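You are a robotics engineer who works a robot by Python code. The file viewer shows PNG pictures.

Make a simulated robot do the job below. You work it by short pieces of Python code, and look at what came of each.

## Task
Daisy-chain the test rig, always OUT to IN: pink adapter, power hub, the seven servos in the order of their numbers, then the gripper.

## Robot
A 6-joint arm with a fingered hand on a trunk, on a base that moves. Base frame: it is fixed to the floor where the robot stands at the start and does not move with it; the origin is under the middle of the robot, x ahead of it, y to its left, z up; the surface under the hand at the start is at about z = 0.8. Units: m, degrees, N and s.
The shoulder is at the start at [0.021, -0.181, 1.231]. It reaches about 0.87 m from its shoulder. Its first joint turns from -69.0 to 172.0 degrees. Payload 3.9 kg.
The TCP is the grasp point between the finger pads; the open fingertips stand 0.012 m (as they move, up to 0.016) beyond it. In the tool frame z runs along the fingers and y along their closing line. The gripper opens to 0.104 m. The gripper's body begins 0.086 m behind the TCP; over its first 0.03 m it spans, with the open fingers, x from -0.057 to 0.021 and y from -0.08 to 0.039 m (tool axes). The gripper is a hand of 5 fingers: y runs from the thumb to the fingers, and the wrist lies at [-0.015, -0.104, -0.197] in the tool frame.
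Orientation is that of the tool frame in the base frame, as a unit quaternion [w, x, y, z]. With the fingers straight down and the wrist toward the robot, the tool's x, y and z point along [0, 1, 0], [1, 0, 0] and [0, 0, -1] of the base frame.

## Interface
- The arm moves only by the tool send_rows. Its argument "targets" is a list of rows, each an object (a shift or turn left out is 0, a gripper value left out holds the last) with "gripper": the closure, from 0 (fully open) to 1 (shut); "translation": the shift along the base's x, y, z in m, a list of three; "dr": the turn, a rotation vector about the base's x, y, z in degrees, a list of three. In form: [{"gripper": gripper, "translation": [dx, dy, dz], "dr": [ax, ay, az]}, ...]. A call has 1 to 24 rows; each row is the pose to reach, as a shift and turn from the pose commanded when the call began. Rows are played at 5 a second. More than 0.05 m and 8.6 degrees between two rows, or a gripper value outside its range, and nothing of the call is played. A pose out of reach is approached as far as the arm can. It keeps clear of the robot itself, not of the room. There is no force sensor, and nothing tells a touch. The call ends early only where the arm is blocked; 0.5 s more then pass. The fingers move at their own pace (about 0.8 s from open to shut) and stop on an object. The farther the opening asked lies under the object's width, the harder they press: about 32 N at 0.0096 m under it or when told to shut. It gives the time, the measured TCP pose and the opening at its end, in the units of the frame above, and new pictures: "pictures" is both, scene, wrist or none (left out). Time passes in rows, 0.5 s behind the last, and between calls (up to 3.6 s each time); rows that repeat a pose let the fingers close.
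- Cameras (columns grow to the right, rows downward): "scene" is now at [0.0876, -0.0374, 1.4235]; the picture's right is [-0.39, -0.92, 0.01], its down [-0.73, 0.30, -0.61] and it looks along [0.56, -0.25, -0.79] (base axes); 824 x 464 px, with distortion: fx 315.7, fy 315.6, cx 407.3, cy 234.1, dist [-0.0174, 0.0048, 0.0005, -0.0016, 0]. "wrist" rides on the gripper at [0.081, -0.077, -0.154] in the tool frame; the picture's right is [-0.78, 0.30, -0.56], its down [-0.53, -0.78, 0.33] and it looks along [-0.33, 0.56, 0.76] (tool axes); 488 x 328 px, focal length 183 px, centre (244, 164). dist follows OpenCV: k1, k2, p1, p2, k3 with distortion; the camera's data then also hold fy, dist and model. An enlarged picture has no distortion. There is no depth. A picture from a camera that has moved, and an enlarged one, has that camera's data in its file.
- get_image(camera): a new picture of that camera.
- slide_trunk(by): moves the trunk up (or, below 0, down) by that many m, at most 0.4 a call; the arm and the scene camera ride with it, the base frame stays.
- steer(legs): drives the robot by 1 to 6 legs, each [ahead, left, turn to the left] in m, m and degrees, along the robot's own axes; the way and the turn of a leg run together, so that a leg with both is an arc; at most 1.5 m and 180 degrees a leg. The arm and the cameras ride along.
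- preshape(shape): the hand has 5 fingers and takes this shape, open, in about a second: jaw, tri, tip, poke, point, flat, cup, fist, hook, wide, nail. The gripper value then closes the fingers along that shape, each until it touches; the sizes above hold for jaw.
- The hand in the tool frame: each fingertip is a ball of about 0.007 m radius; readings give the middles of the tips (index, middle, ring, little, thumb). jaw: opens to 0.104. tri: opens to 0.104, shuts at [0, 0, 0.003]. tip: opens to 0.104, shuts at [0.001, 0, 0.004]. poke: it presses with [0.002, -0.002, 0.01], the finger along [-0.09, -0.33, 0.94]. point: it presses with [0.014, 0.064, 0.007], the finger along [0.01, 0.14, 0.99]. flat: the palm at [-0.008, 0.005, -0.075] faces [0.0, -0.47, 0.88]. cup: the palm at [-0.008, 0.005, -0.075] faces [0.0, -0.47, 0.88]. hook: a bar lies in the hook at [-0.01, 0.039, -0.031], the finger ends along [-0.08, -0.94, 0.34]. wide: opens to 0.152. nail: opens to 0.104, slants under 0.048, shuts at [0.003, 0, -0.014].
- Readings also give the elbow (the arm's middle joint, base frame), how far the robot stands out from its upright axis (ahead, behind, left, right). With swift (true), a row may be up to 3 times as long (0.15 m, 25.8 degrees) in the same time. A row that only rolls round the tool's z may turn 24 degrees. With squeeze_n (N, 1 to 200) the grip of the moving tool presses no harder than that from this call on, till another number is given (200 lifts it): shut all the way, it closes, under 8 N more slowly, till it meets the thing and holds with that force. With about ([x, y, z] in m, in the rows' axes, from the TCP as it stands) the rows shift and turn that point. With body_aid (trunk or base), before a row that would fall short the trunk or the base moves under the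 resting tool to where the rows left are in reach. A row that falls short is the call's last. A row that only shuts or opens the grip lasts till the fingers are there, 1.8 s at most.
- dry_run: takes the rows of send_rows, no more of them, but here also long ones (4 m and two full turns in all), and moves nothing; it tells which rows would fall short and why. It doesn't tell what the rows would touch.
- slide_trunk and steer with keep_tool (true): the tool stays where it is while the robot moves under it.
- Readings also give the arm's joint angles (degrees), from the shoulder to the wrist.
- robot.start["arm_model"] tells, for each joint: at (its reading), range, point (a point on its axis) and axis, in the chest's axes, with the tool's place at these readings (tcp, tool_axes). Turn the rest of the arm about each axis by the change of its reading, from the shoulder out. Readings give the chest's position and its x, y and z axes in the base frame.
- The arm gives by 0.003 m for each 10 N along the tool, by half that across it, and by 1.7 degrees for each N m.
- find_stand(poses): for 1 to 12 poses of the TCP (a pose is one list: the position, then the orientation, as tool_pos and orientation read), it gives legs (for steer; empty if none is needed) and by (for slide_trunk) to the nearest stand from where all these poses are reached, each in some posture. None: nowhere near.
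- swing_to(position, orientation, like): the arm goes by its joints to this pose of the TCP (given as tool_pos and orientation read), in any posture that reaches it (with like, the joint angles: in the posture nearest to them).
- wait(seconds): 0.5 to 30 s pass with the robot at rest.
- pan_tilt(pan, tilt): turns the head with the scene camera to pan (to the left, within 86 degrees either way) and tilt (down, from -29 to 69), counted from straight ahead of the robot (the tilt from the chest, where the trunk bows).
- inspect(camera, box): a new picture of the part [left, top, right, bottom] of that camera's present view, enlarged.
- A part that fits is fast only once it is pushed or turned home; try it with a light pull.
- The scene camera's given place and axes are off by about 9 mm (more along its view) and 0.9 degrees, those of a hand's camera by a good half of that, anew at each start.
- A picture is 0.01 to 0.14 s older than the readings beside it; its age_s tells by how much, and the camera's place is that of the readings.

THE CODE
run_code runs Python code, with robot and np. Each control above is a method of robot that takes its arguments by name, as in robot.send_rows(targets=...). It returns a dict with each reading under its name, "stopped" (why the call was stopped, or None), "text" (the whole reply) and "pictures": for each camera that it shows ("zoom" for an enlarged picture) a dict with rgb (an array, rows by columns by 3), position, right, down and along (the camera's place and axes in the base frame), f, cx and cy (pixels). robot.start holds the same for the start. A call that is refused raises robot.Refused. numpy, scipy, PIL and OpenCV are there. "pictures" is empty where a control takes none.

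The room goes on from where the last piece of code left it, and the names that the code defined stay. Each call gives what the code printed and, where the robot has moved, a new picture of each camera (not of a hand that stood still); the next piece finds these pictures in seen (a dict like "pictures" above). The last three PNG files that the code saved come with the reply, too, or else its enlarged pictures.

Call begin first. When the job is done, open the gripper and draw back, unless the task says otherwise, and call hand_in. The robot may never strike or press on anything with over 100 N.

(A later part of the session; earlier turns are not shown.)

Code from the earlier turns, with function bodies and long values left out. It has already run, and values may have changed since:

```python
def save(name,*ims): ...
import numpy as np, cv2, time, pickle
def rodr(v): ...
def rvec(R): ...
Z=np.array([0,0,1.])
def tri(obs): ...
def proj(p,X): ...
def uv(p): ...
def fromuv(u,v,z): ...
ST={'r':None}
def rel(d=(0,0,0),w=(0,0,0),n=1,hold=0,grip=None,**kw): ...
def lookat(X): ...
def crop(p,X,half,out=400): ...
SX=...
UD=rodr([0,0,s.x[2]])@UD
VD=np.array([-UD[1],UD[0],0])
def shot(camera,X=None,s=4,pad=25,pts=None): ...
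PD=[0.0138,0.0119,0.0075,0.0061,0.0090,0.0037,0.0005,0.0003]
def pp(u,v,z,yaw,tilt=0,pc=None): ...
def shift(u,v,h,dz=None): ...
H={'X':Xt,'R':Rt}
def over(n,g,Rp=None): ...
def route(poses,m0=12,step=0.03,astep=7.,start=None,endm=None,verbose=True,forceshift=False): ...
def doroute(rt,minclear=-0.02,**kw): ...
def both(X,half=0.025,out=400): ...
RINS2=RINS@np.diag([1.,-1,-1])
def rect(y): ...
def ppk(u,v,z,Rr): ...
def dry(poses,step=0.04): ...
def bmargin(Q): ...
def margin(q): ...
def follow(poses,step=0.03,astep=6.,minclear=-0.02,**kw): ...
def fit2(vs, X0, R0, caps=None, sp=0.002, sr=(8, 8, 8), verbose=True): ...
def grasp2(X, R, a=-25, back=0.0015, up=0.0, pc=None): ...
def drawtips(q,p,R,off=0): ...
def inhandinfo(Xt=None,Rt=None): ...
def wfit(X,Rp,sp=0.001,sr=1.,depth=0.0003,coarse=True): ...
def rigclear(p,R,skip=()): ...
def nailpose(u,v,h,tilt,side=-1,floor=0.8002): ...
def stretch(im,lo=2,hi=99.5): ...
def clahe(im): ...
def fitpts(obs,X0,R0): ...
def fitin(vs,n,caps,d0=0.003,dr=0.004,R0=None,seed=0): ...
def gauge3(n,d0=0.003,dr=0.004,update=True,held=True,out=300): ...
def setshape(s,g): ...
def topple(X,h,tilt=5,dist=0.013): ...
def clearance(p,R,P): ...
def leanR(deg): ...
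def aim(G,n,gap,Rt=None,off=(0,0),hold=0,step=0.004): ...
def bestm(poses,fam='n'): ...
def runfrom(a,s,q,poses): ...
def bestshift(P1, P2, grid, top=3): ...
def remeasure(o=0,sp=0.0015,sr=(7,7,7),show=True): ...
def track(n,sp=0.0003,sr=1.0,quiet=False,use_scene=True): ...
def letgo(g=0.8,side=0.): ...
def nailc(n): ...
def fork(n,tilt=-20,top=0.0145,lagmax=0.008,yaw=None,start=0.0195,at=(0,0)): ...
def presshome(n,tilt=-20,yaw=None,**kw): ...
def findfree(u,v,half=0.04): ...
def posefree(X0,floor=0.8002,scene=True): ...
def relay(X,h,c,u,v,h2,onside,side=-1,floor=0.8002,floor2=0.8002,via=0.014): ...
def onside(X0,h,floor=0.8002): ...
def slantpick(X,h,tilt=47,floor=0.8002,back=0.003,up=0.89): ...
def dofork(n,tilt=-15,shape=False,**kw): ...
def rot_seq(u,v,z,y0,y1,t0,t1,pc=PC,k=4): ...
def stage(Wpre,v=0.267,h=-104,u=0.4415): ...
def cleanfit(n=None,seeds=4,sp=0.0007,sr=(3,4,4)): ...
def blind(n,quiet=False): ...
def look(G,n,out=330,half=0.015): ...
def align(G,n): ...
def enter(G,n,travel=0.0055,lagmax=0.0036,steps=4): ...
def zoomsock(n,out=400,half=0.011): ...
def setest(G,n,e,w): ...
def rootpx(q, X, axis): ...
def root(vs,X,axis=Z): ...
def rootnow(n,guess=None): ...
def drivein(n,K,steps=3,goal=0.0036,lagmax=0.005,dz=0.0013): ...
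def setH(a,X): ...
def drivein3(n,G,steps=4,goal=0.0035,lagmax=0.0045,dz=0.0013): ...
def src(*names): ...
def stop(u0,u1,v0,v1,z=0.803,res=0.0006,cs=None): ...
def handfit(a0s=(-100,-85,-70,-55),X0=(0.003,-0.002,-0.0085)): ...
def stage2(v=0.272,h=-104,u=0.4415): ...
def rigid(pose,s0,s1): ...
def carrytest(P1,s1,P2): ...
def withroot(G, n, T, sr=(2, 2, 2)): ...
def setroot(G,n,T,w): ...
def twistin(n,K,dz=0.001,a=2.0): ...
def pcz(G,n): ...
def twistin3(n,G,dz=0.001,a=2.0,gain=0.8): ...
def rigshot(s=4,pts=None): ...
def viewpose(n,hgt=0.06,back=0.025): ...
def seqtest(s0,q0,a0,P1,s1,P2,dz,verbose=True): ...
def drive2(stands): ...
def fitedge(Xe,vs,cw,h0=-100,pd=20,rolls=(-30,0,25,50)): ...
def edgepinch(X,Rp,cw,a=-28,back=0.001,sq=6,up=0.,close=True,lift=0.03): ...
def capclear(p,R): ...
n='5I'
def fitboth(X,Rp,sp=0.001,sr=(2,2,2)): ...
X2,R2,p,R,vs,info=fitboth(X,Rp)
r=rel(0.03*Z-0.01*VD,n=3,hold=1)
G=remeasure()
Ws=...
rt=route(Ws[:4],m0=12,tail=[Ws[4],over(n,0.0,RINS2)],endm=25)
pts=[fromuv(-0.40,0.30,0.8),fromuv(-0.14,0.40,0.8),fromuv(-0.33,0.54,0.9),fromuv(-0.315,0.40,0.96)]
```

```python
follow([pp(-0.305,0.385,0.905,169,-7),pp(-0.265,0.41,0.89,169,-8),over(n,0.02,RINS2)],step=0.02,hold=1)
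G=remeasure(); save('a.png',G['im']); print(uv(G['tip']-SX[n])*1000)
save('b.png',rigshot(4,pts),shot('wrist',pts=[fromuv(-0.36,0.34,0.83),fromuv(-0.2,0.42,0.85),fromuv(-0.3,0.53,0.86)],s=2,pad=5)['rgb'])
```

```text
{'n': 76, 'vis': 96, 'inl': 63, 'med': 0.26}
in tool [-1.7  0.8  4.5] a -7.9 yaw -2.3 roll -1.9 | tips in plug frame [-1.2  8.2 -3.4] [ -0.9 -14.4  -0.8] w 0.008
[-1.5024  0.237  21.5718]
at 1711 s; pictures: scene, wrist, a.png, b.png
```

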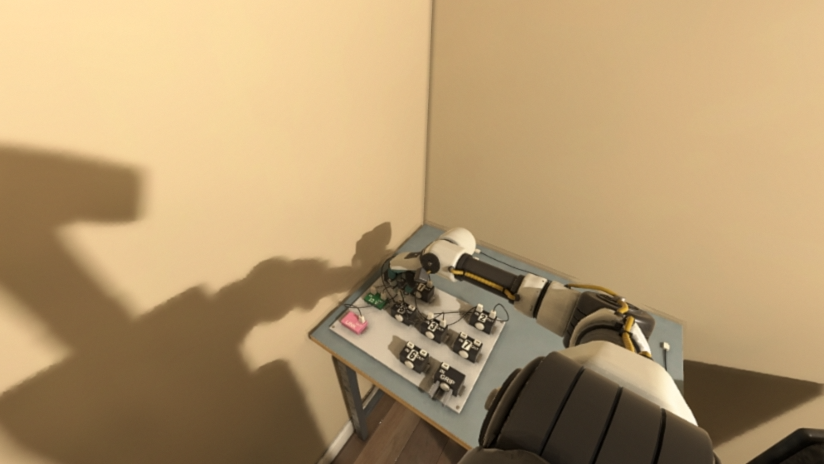

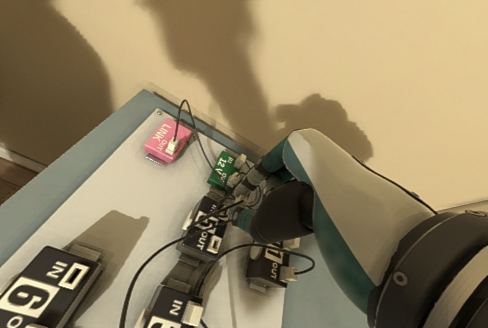

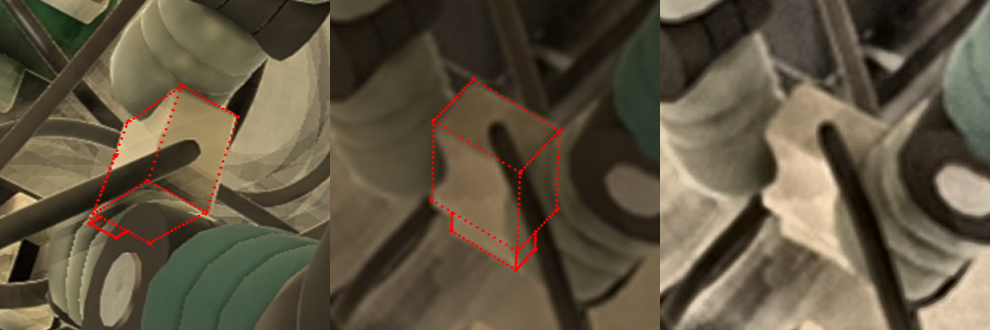

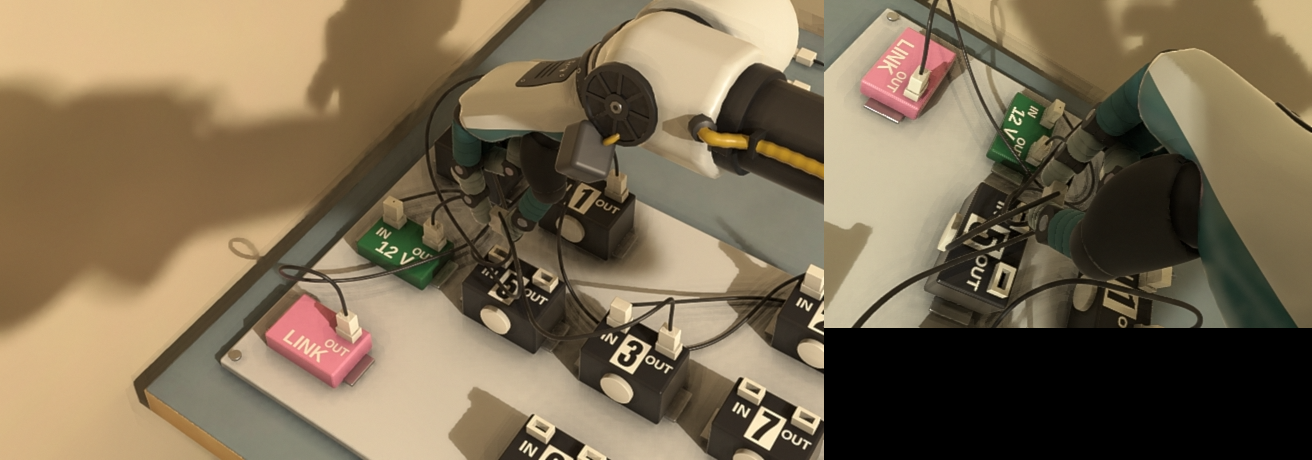

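```python
vs,cr,cw=both(SX[n]+0.008*Z-0.01*VD,0.045,640); save('a.png',clahe(cr[0]['rgb']),clahe(cr[1]['rgb']))
```

```text
loc [(8, 0.12), (21, 0.05)]
at 1711 s; pictures: a.png
```

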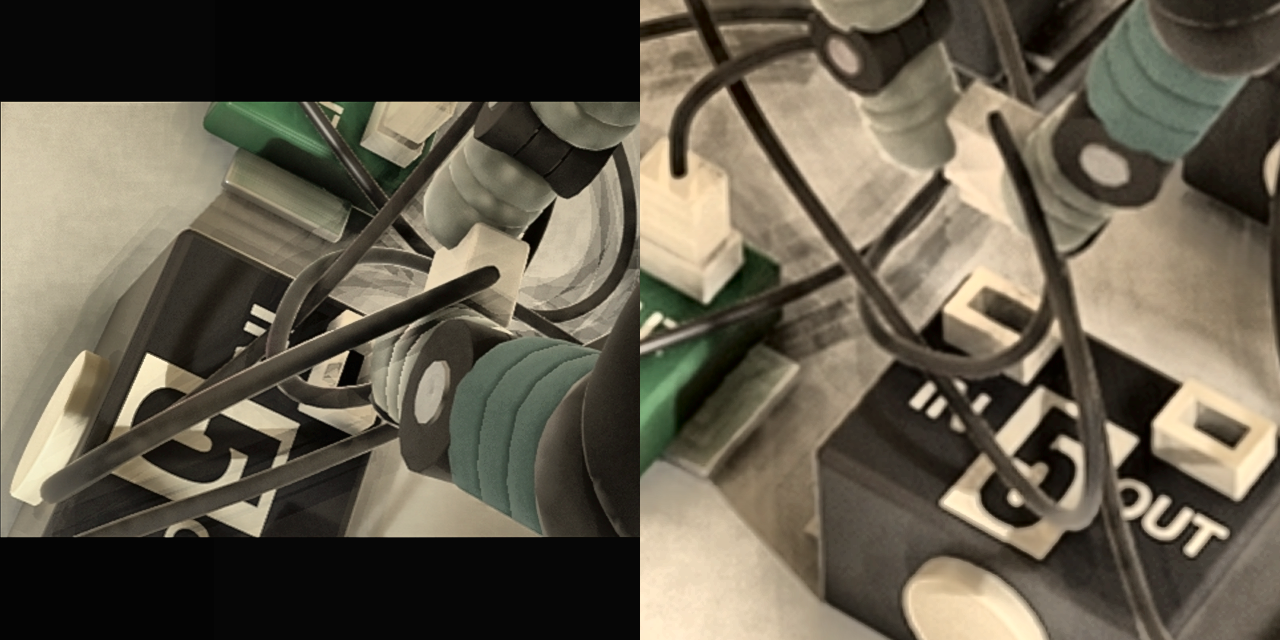

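```python
follow([pp(-0.265,0.41,0.895,169,-8),pp(-0.305,0.39,0.91,169,-7),pp(-0.32,0.41,0.98,169,-3)],step=0.02,hold=1)
a=rigshot(4,pts)
follow([pp(-0.32,0.46,1.07,165,8)],step=0.03,hold=2)
save('b.png',a); save('c.png',rigshot(4,pts),shot('wrist',pts=[fromuv(-0.36,0.34,0.83),fromuv(-0.2,0.42,0.85),fromuv(-0.3,0.53,0.86)],s=3,pad=5)['rgb']); print(ST['r']['grip_width'])
```

```text
0.008
at 1715 s; pictures: scene, wrist, b.png, c.png
```

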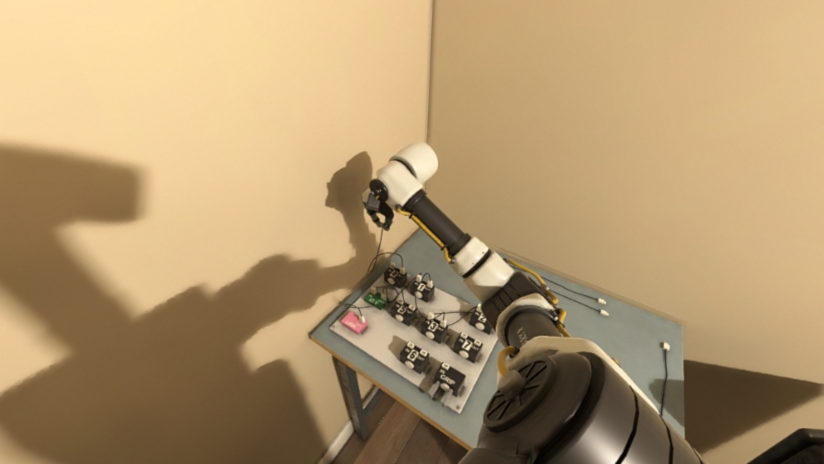

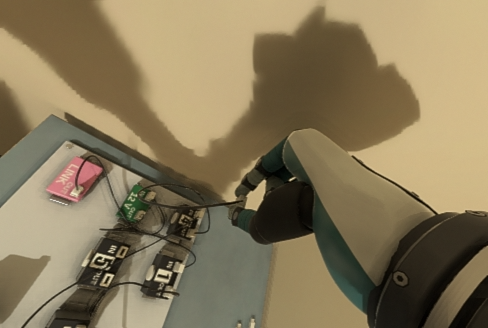

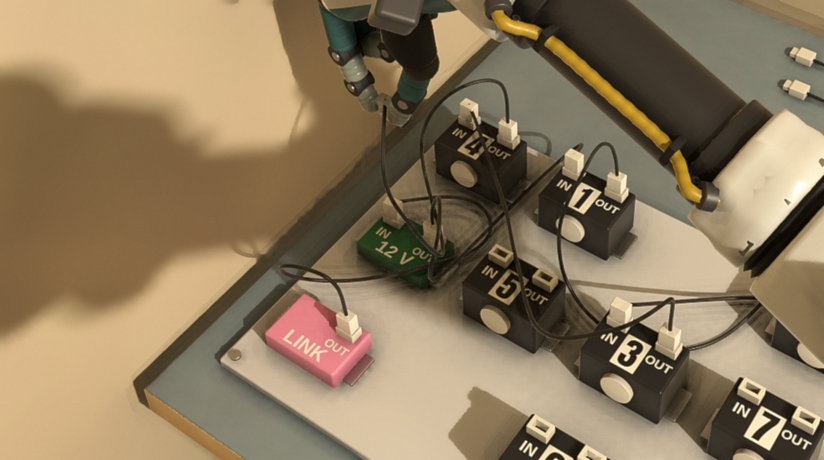

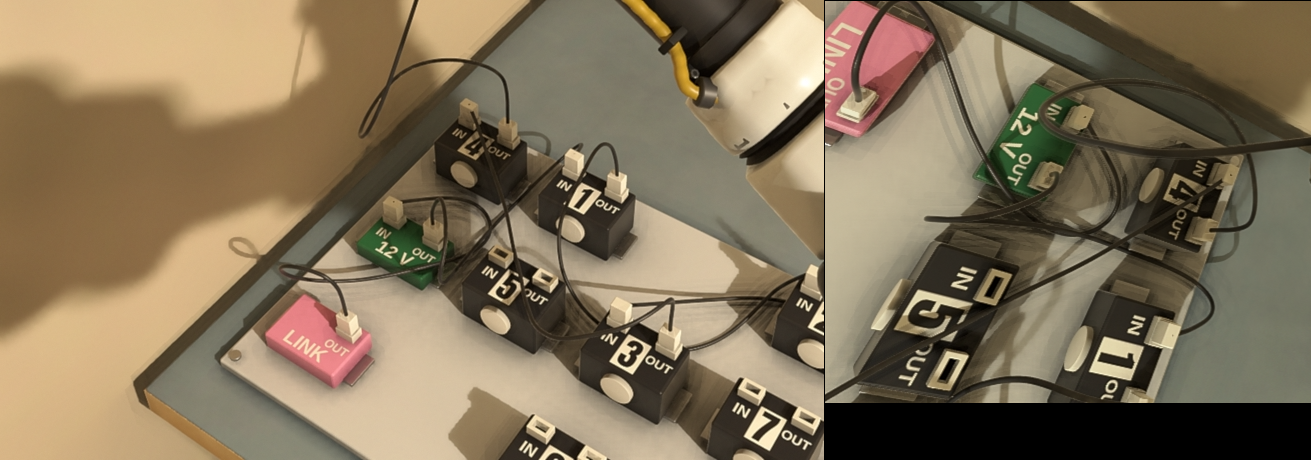

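```python
def two(pts=pts): return np.concatenate([rigshot(4,pts)[:460,150:700],cv2.resize(shot('wrist',pts=[fromuv(-0.37,0.36,0.83),fromuv(-0.2,0.42,0.85),fromuv(-0.3,0.53,0.86)],s=2,pad=5)['rgb'],(684,460))],1)
follow([pp(-0.33,0.50,1.0,167,0)],step=0.02,hold=2); a=two()
follow([pp(-0.325,0.50,0.955,167,-4)],step=0.02,hold=2); b=two(); save('a.png',a); save('b.png',b)
```

```text
at 1719 s; pictures: scene, wrist, a.png, b.png
```

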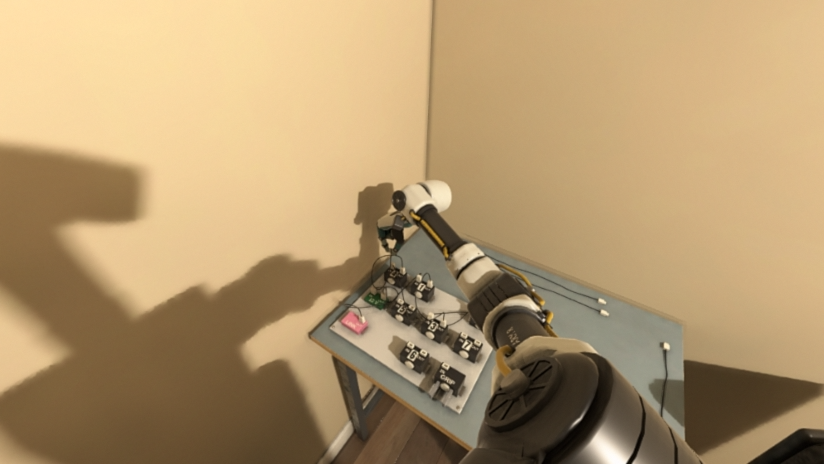

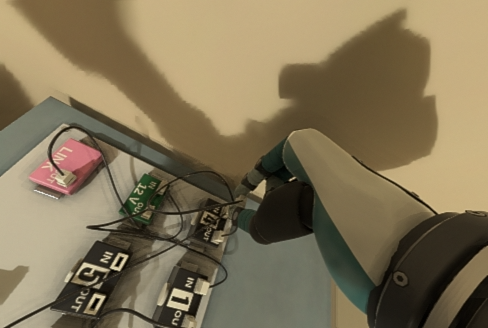

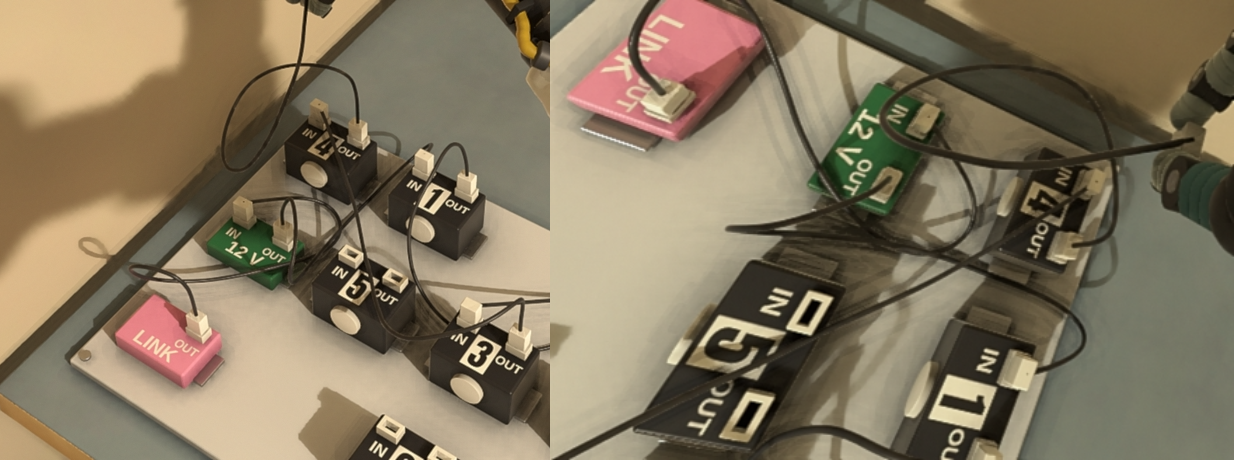

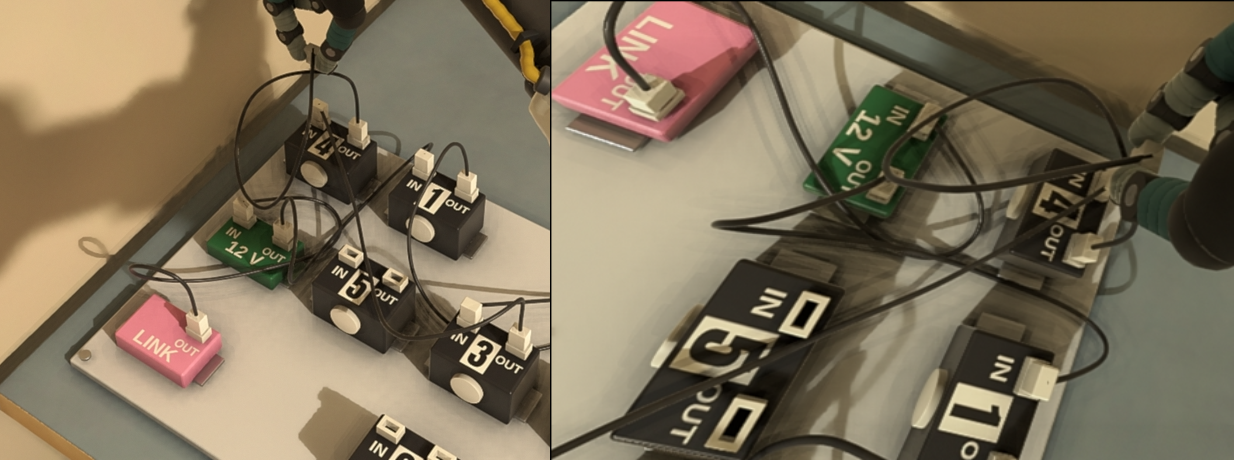

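```python
follow([pp(-0.30,0.495,0.92,168,-6)],step=0.015,hold=2); a=two()
follow([pp(-0.262,0.475,0.895,169,-7)],step=0.015,hold=2); b=two(); save('a.png',a); save('b.png',b)
```

```text
at 1721 s; pictures: scene, wrist, a.png, b.png
```

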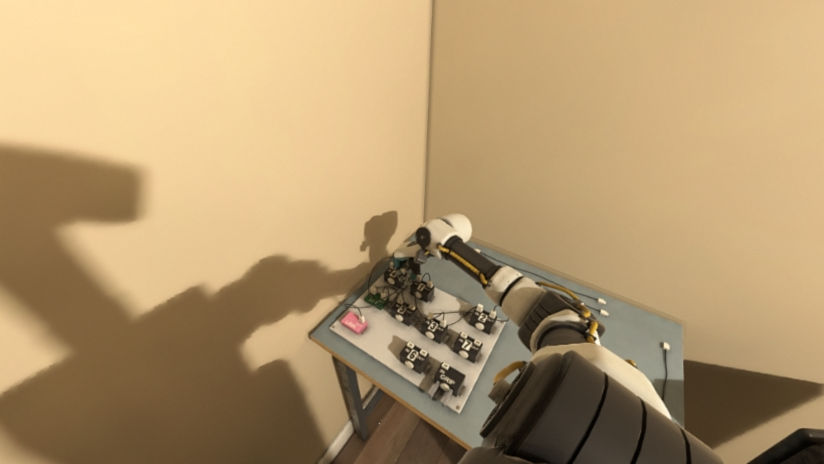

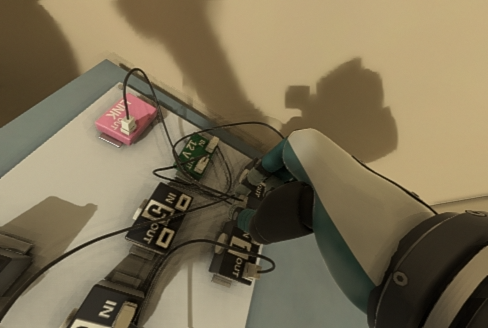

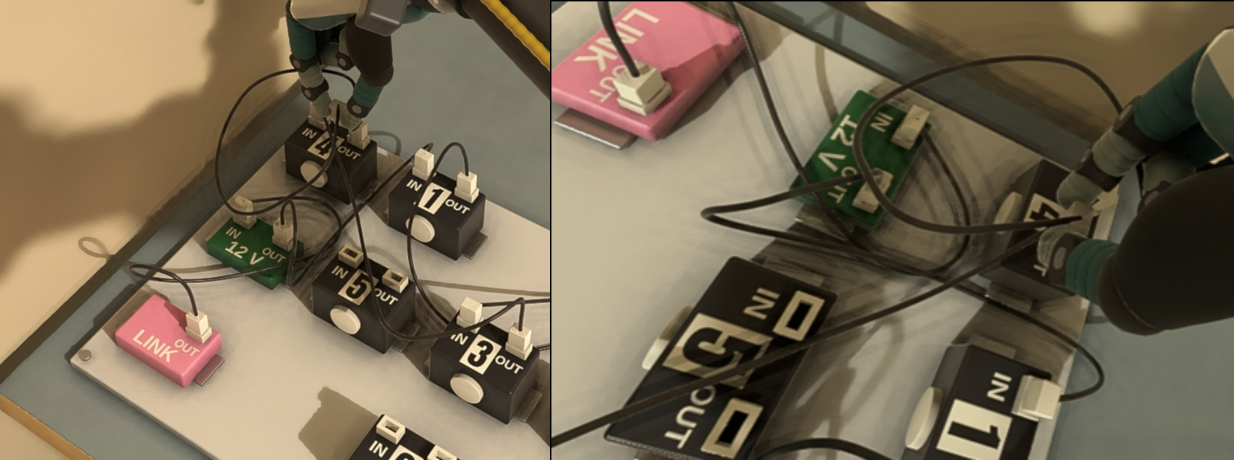

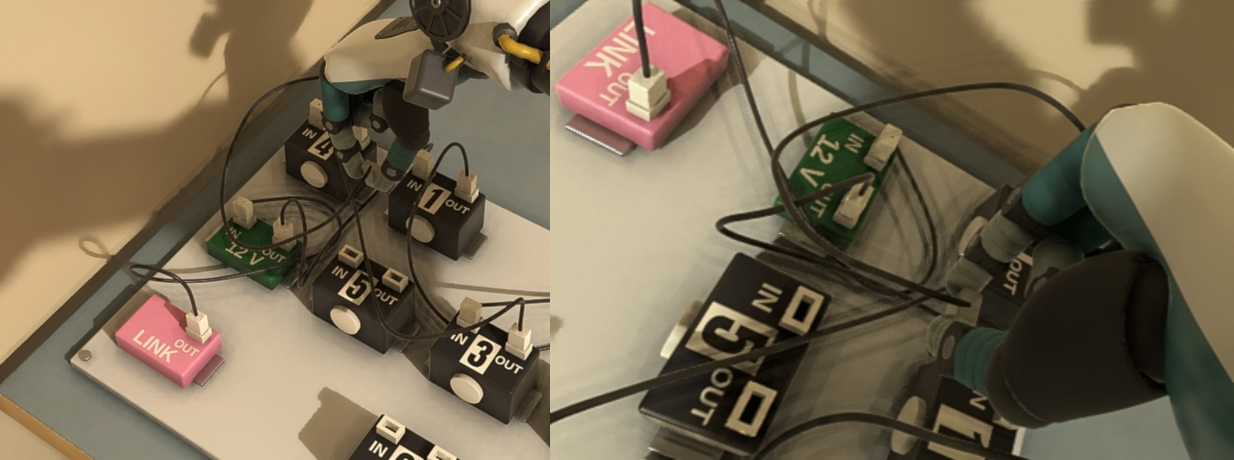

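```python
follow([over(n,0.018,RINS2)],step=0.012,hold=2); b=two(); save('b.png',b)
G=remeasure(); save('a.png',G['im']); print(uv(G['tip']-SX[n])*1000)
```

```text
{'n': 67, 'vis': 110, 'inl': 54, 'med': 0.29}
in tool [-1.4  3.4  4.7] a -12.3 yaw 14.7 roll -2.1 | tips in plug frame [ 0.3  5.7 -2.9] [ -5.9 -16.1  -0.2] w 0.008
[-5.9008  1.8387 18.6207]
at 1723 s; pictures: scene, wrist, b.png, a.png
```

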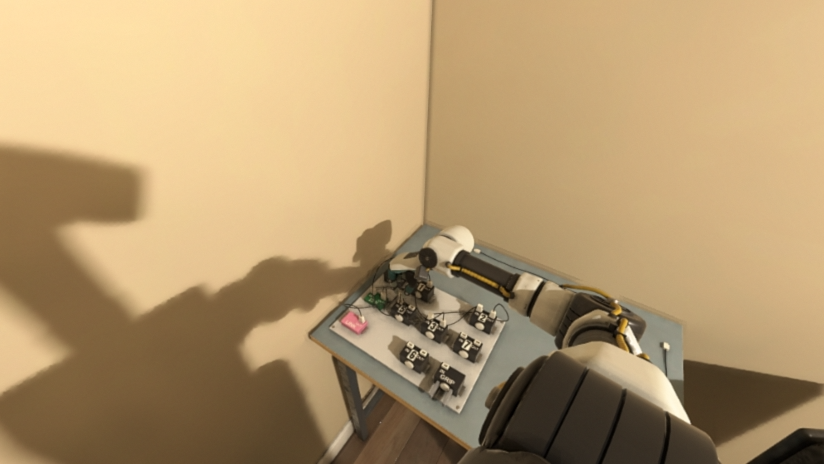

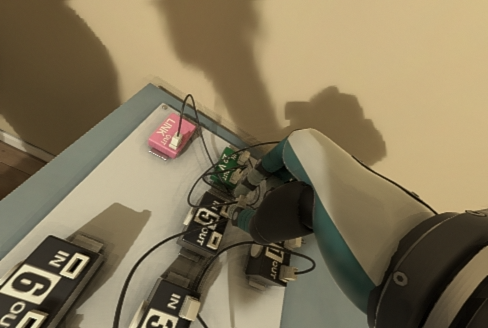

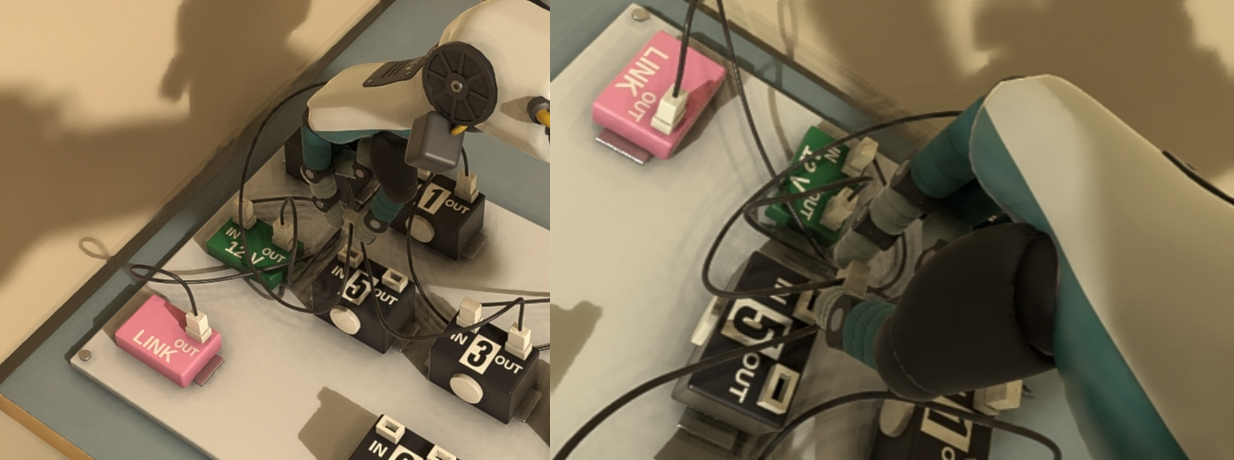

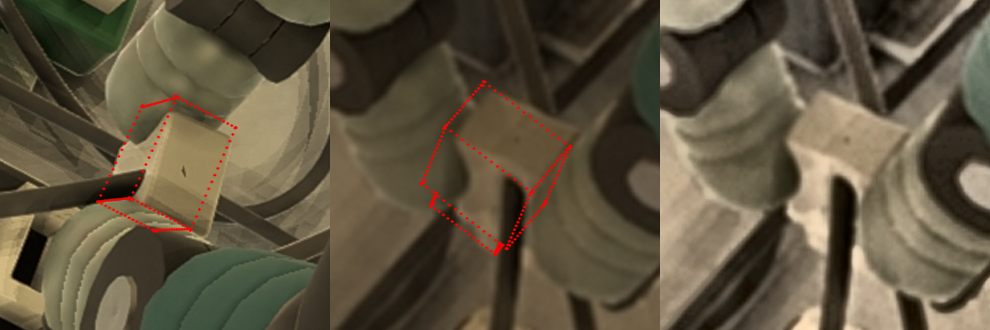

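```python
qs=[crop(v,G['X'],0.018,330) for v in G['vs']]; T,rs=tri([(qs[0],184,171),(qs[1],515-330,140)]); print(uv(T-SX[n])*1000,rs)
G['Rp']=leanR(0); G2=withroot(G,n,T); save('a.png',G2['im'])
G3=setroot(G,n,T,(0,0,0)); save('b.png',G3['im'])
```

```text
[ 0.4712  1.3207 36.4641] [0.0001 0.0001]
nose [ 0.28  1.57 16.45] rot [ 0.7  0.6 -6.6] droot [-0.01 -0.02 -0.01] {'n': 53, 'vis': 91, 'inl': 46, 'med': 0.25}
in tool [-1.9  0.9  6. ] a -8.6 yaw -2.1 roll -8.3 | tips in plug frame [-2.7  7.5 -4.2] [ -2.5 -14.7   0.9] w 0.008
nose [ 0.47  1.32 16.46]
at 1723 s; pictures: a.png, b.png
```

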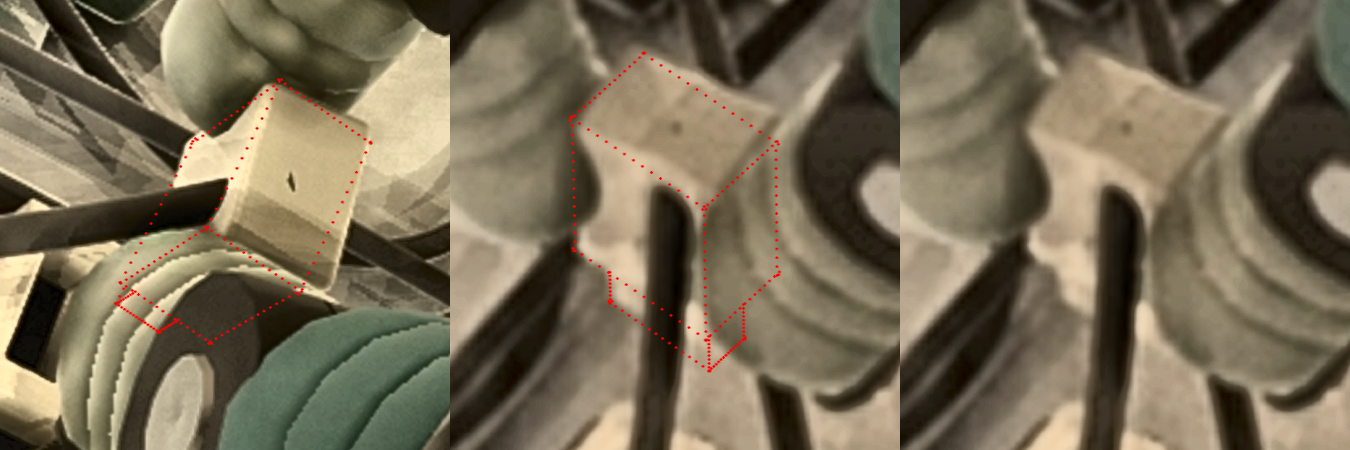

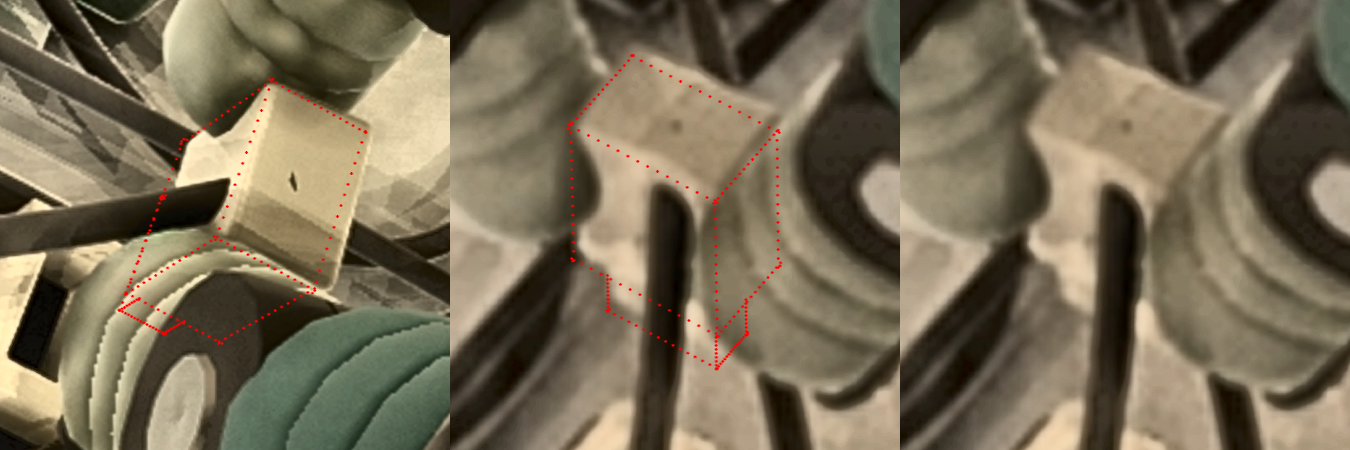

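```python
G3=setroot(G,n,T,(0,0,2)); aim(G3,n,0.008,None,hold=1); G=blind(n); look(G,n)
qs=[crop(v,G['X']+0.003*G['Rp'][:,0],0.016,700) for v in G['vs']]; save('a.png',*[clahe(q['rgb']) for q in qs]); save('b.png',G['im'])
```

```text
nose [ 0.47  1.32 16.46]
5I nose [ 0.42 -0.59  7.35] rot [-0. -0.  2.] (7, 0.14)
at 1724 s; pictures: scene, wrist, a.png, b.png
```

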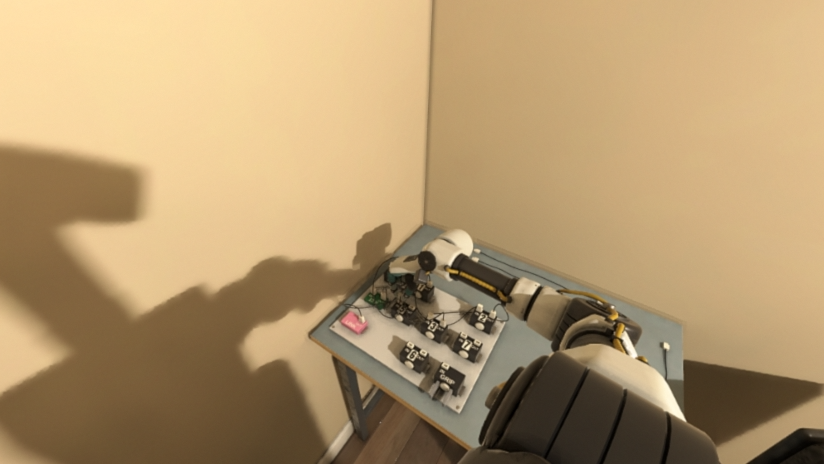

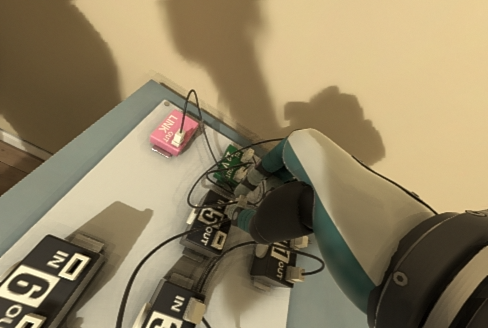

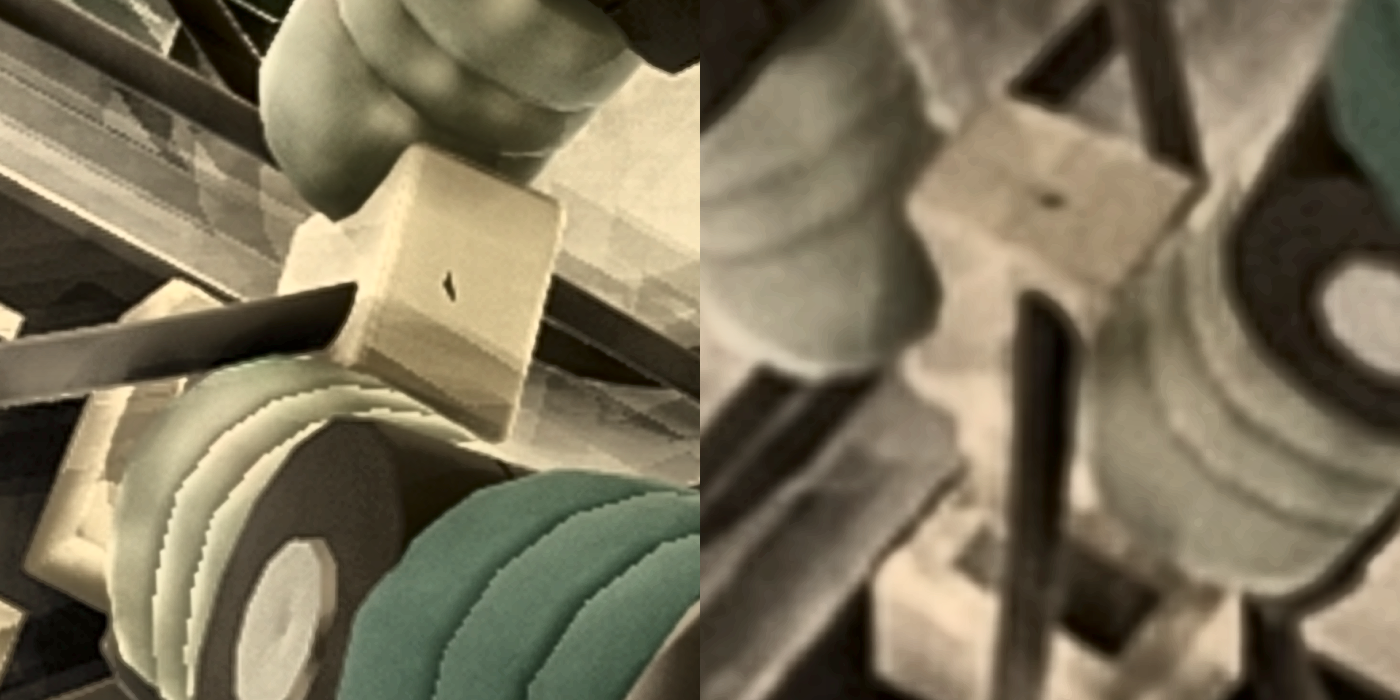

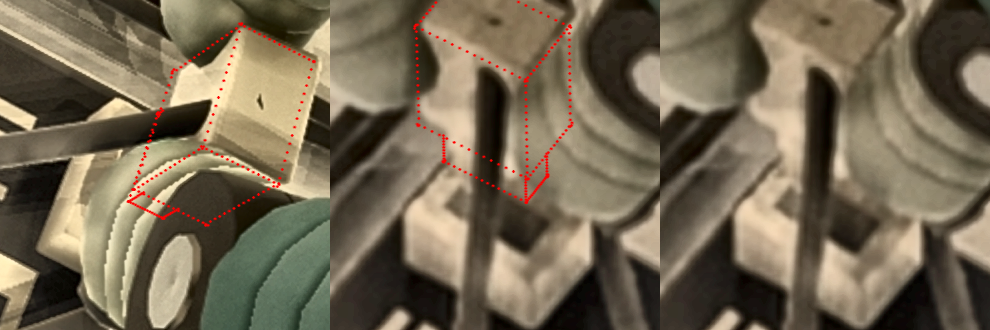

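```python
src('plugmodel')
from scipy.optimize import least_squares
def cornerfit(G,n,qs,obs,out=450):
    L=lambda c:RINS2.T@(c[0]*UD+c[1]*VD+c[2]*Z)*1e-3
    def f(y):
        Rp=rodr(y[3:]*0.01)@G['Rp']; X=G['X']+y[:3]*1e-3
        return np.concatenate([(np.array(proj(qs[i],X+Rp@L(c)))-px)*w for i,c,px,w in obs])
    s=least_squares(f,np.zeros(6),loss='soft_l1',f_scale=4); y=s.x; Rp=rodr(y[3:]*0.01)@G['Rp']; X=G['X']+y[:3]*1e-3; print(np.round(f(y)).reshape(-1,2).tolist())
    w=uv(np.degrees(rvec(Rp@RINS2.T))); print('rot',np.round(w,1)); G=setroot(G,n,X-Rp@[0.007,0,0],w); inhandinfo(); return G
obs=[(0,(-6,-4,7),(418,140),1),(0,(-6,4,7),(570,205),1),(0,(6,4,7),(508,445),1),(0,(6,-4,7),(333,358),0.7),(0,(0,0,7),(450,287),1),(0,(-6,-4,-7),(298,220),1),
     (1,(-6,-4,7),(203,203),1),(1,(-6,4,7),(298,97),1),(1,(6,4,7),(505,185),1),(1,(6,-4,7),(410,297),0.7),(1,(0,0,7),(350,200),1),(1,(-6,-4,-7),(198,373),1)]
G2=cornerfit(G,n,qs,obs); save('a.png',G2['im'])
```

```text
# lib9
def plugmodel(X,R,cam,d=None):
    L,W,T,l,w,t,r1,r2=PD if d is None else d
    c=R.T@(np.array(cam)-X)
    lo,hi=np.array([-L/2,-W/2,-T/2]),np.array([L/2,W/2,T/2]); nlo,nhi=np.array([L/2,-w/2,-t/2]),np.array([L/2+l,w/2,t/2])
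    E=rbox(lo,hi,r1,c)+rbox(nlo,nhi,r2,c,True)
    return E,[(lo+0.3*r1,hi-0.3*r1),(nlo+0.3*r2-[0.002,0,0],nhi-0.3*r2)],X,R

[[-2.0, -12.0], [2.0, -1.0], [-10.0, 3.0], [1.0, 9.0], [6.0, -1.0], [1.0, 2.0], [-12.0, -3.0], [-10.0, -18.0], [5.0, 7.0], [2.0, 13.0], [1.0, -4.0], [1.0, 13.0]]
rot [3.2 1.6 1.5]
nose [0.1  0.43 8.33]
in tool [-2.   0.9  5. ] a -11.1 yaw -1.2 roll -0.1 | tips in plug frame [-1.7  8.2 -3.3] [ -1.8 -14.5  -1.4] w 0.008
at 1724 s; pictures: a.png
```

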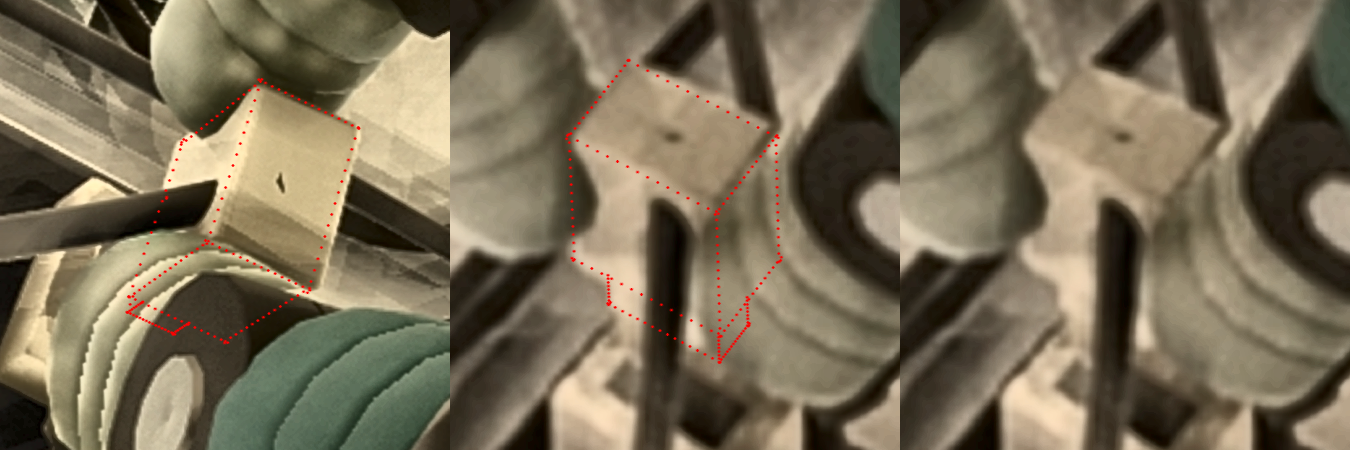

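```python
print(PD)
obs[3]=(0,(6,-4,7),(354,368),1); 
G2=cornerfit(G,n,qs,obs); save('a.png',G2['im'])
G3=cleanfit(n,seeds=3,sp=0.0004,sr=(2,2,2)); save('b.png',G3['im'])
```

```text
[0.0138, 0.0119, 0.0075, 0.0061, 0.009, 0.0037, 0.0005, 0.0003]
[[1.0, -10.0], [4.0, -1.0], [-2.0, 3.0], [-11.0, 6.0], [12.0, -0.0], [-0.0, 4.0], [-12.0, -2.0], [-14.0, -18.0], [3.0, 3.0], [4.0, 10.0], [-1.0, -5.0], [1.0, 17.0]]
rot [2.4 1.1 2.7]
nose [-0.11  0.63  7.73]
in tool [-2.4  1.1  5.6] a -10.4 yaw -1.6 roll 1.0 | tips in plug frame [-2.4  8.  -3.5] [ -2.3 -14.8  -2. ] w 0.008
  0.69 [ 0.64 -0.34  9.03] [-0.3  2.   5. ] {'n': 76, 'vis': 92, 'inl': 70, 'med': 0.23}
  0.58 [ 0.56 -0.26  9.07] [-0.   3.6  6.6] {'n': 67, 'vis': 88, 'inl': 57, 'med': 0.24}
  0.56 [0.34 0.47 8.43] [1.8 0.3 1. ] {'n': 66, 'vis': 87, 'inl': 56, 'med': 0.27}
in tool [-1.9  0.3  4.3] a -7.5 yaw -0.7 roll 3.2 | tips in plug frame [-0.7  9.  -2.8] [ -1.1 -13.8  -2.3] w 0.008
at 1724 s; pictures: a.png, b.png
```

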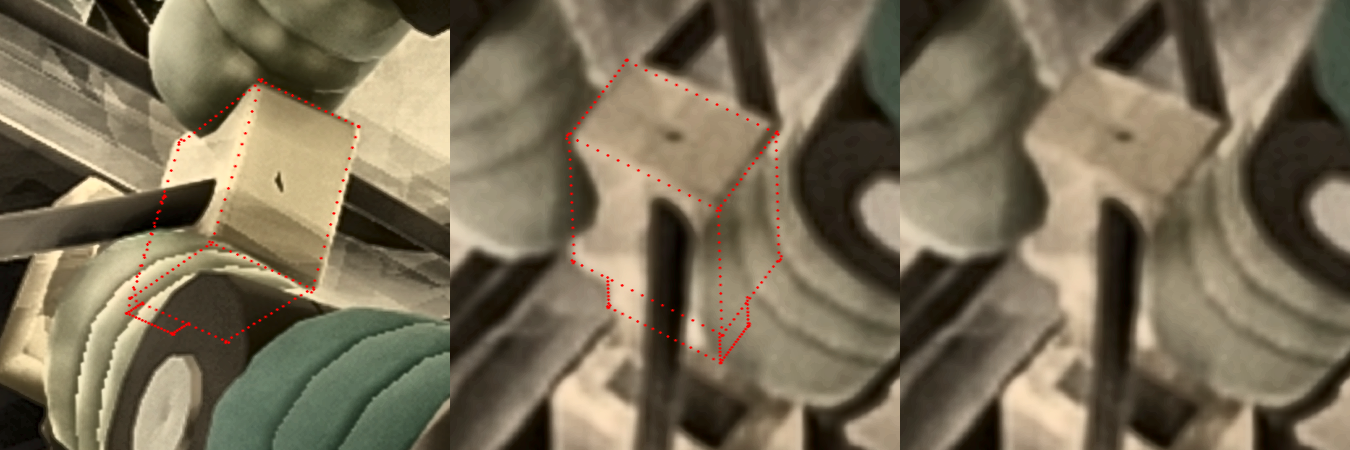

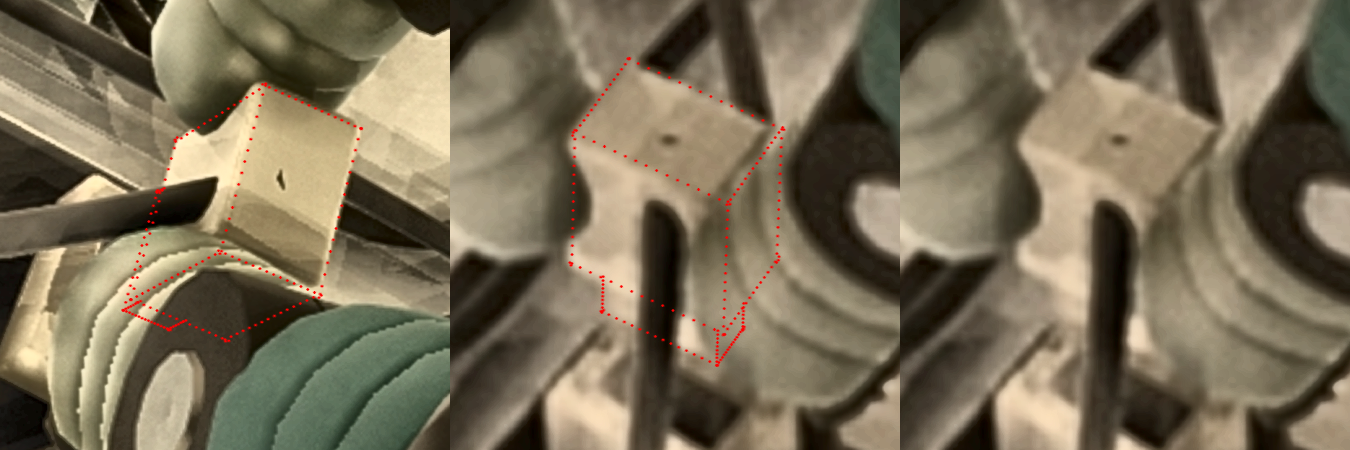

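```python
T,rs=tri([(qs[0],450,287),(qs[1],350,200)]); print(uv(T-SX[n])*1000,rs)
G2=setroot(G,n,T,(0.5,0.8,4)); aim(G2,n,0.0035,leanR(0),hold=0); G=blind(n); G=align(G,n); look(G,n,450); save('a.png',G['im'])
```

```text
[ 0.8764 -0.9478 28.3989] [0. 0.]
nose [ 0.59 -0.78  8.4 ]
5I nose [-0.17 -0.39  3.66] rot [0.1 0.1 0.1] (10, 0.08)
5I nose [-0.39  0.6   2.12] rot [0.1 0.1 0.1] (10, 0.08)
5I nose [-0.54  0.51  1.49] rot [0.2 0.1 0.1] (8, 0.16)
5I nose [ 0.18 -0.19  1.03] rot [0.2 0.2 0.1] (8, 0.16)
at 1727 s; pictures: scene, wrist, a.png
```

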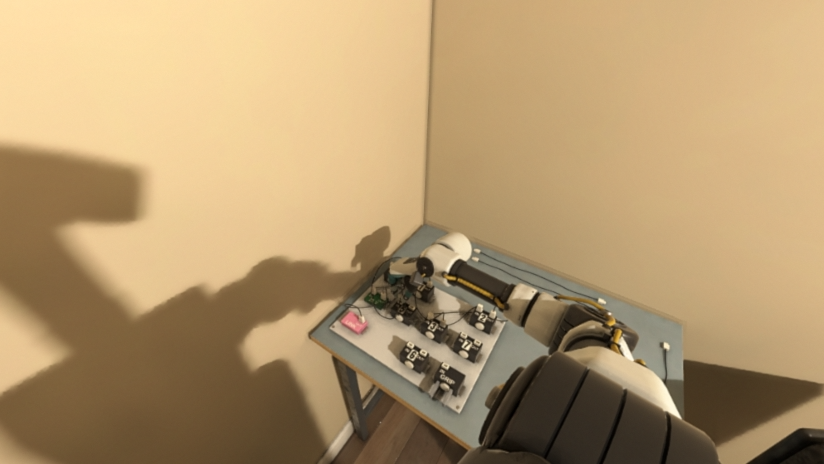

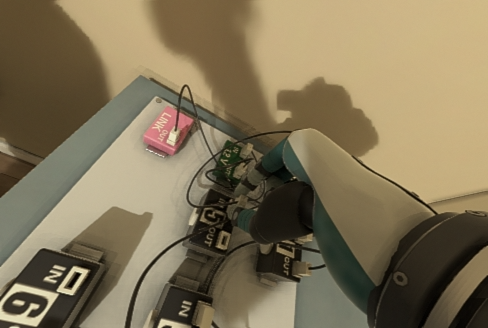

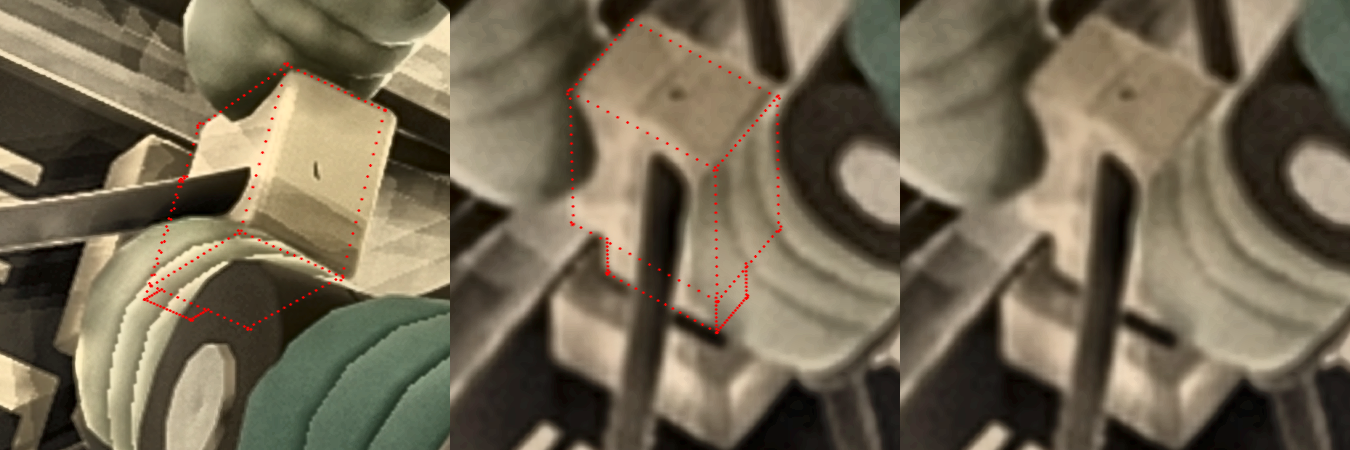

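```python
G['e']=G['e']+np.array([0,0.0004,-0.0003]); G=enter(G,n,steps=0); save('a.png',G['seq']); save('b.png',G['im'])
qs=[crop(v,SX[n]+0.012*Z,0.016,600) for v in G['vs']]; save('c.png',*[clahe(q['rgb']) for q in qs])
```

```text
5I nose [-0.1  -0.75 -0.38] rot [0.1 0.1 0.1] (9, 0.13)
      lag 1.0
5I depth -0.5 rot [ 0.3  0.4 -0.5] q 0.69 w 0.0084 pinch [ 2.7 -2.7 14.1]
at 1728 s; pictures: scene, wrist, a.png, b.png, c.png
```

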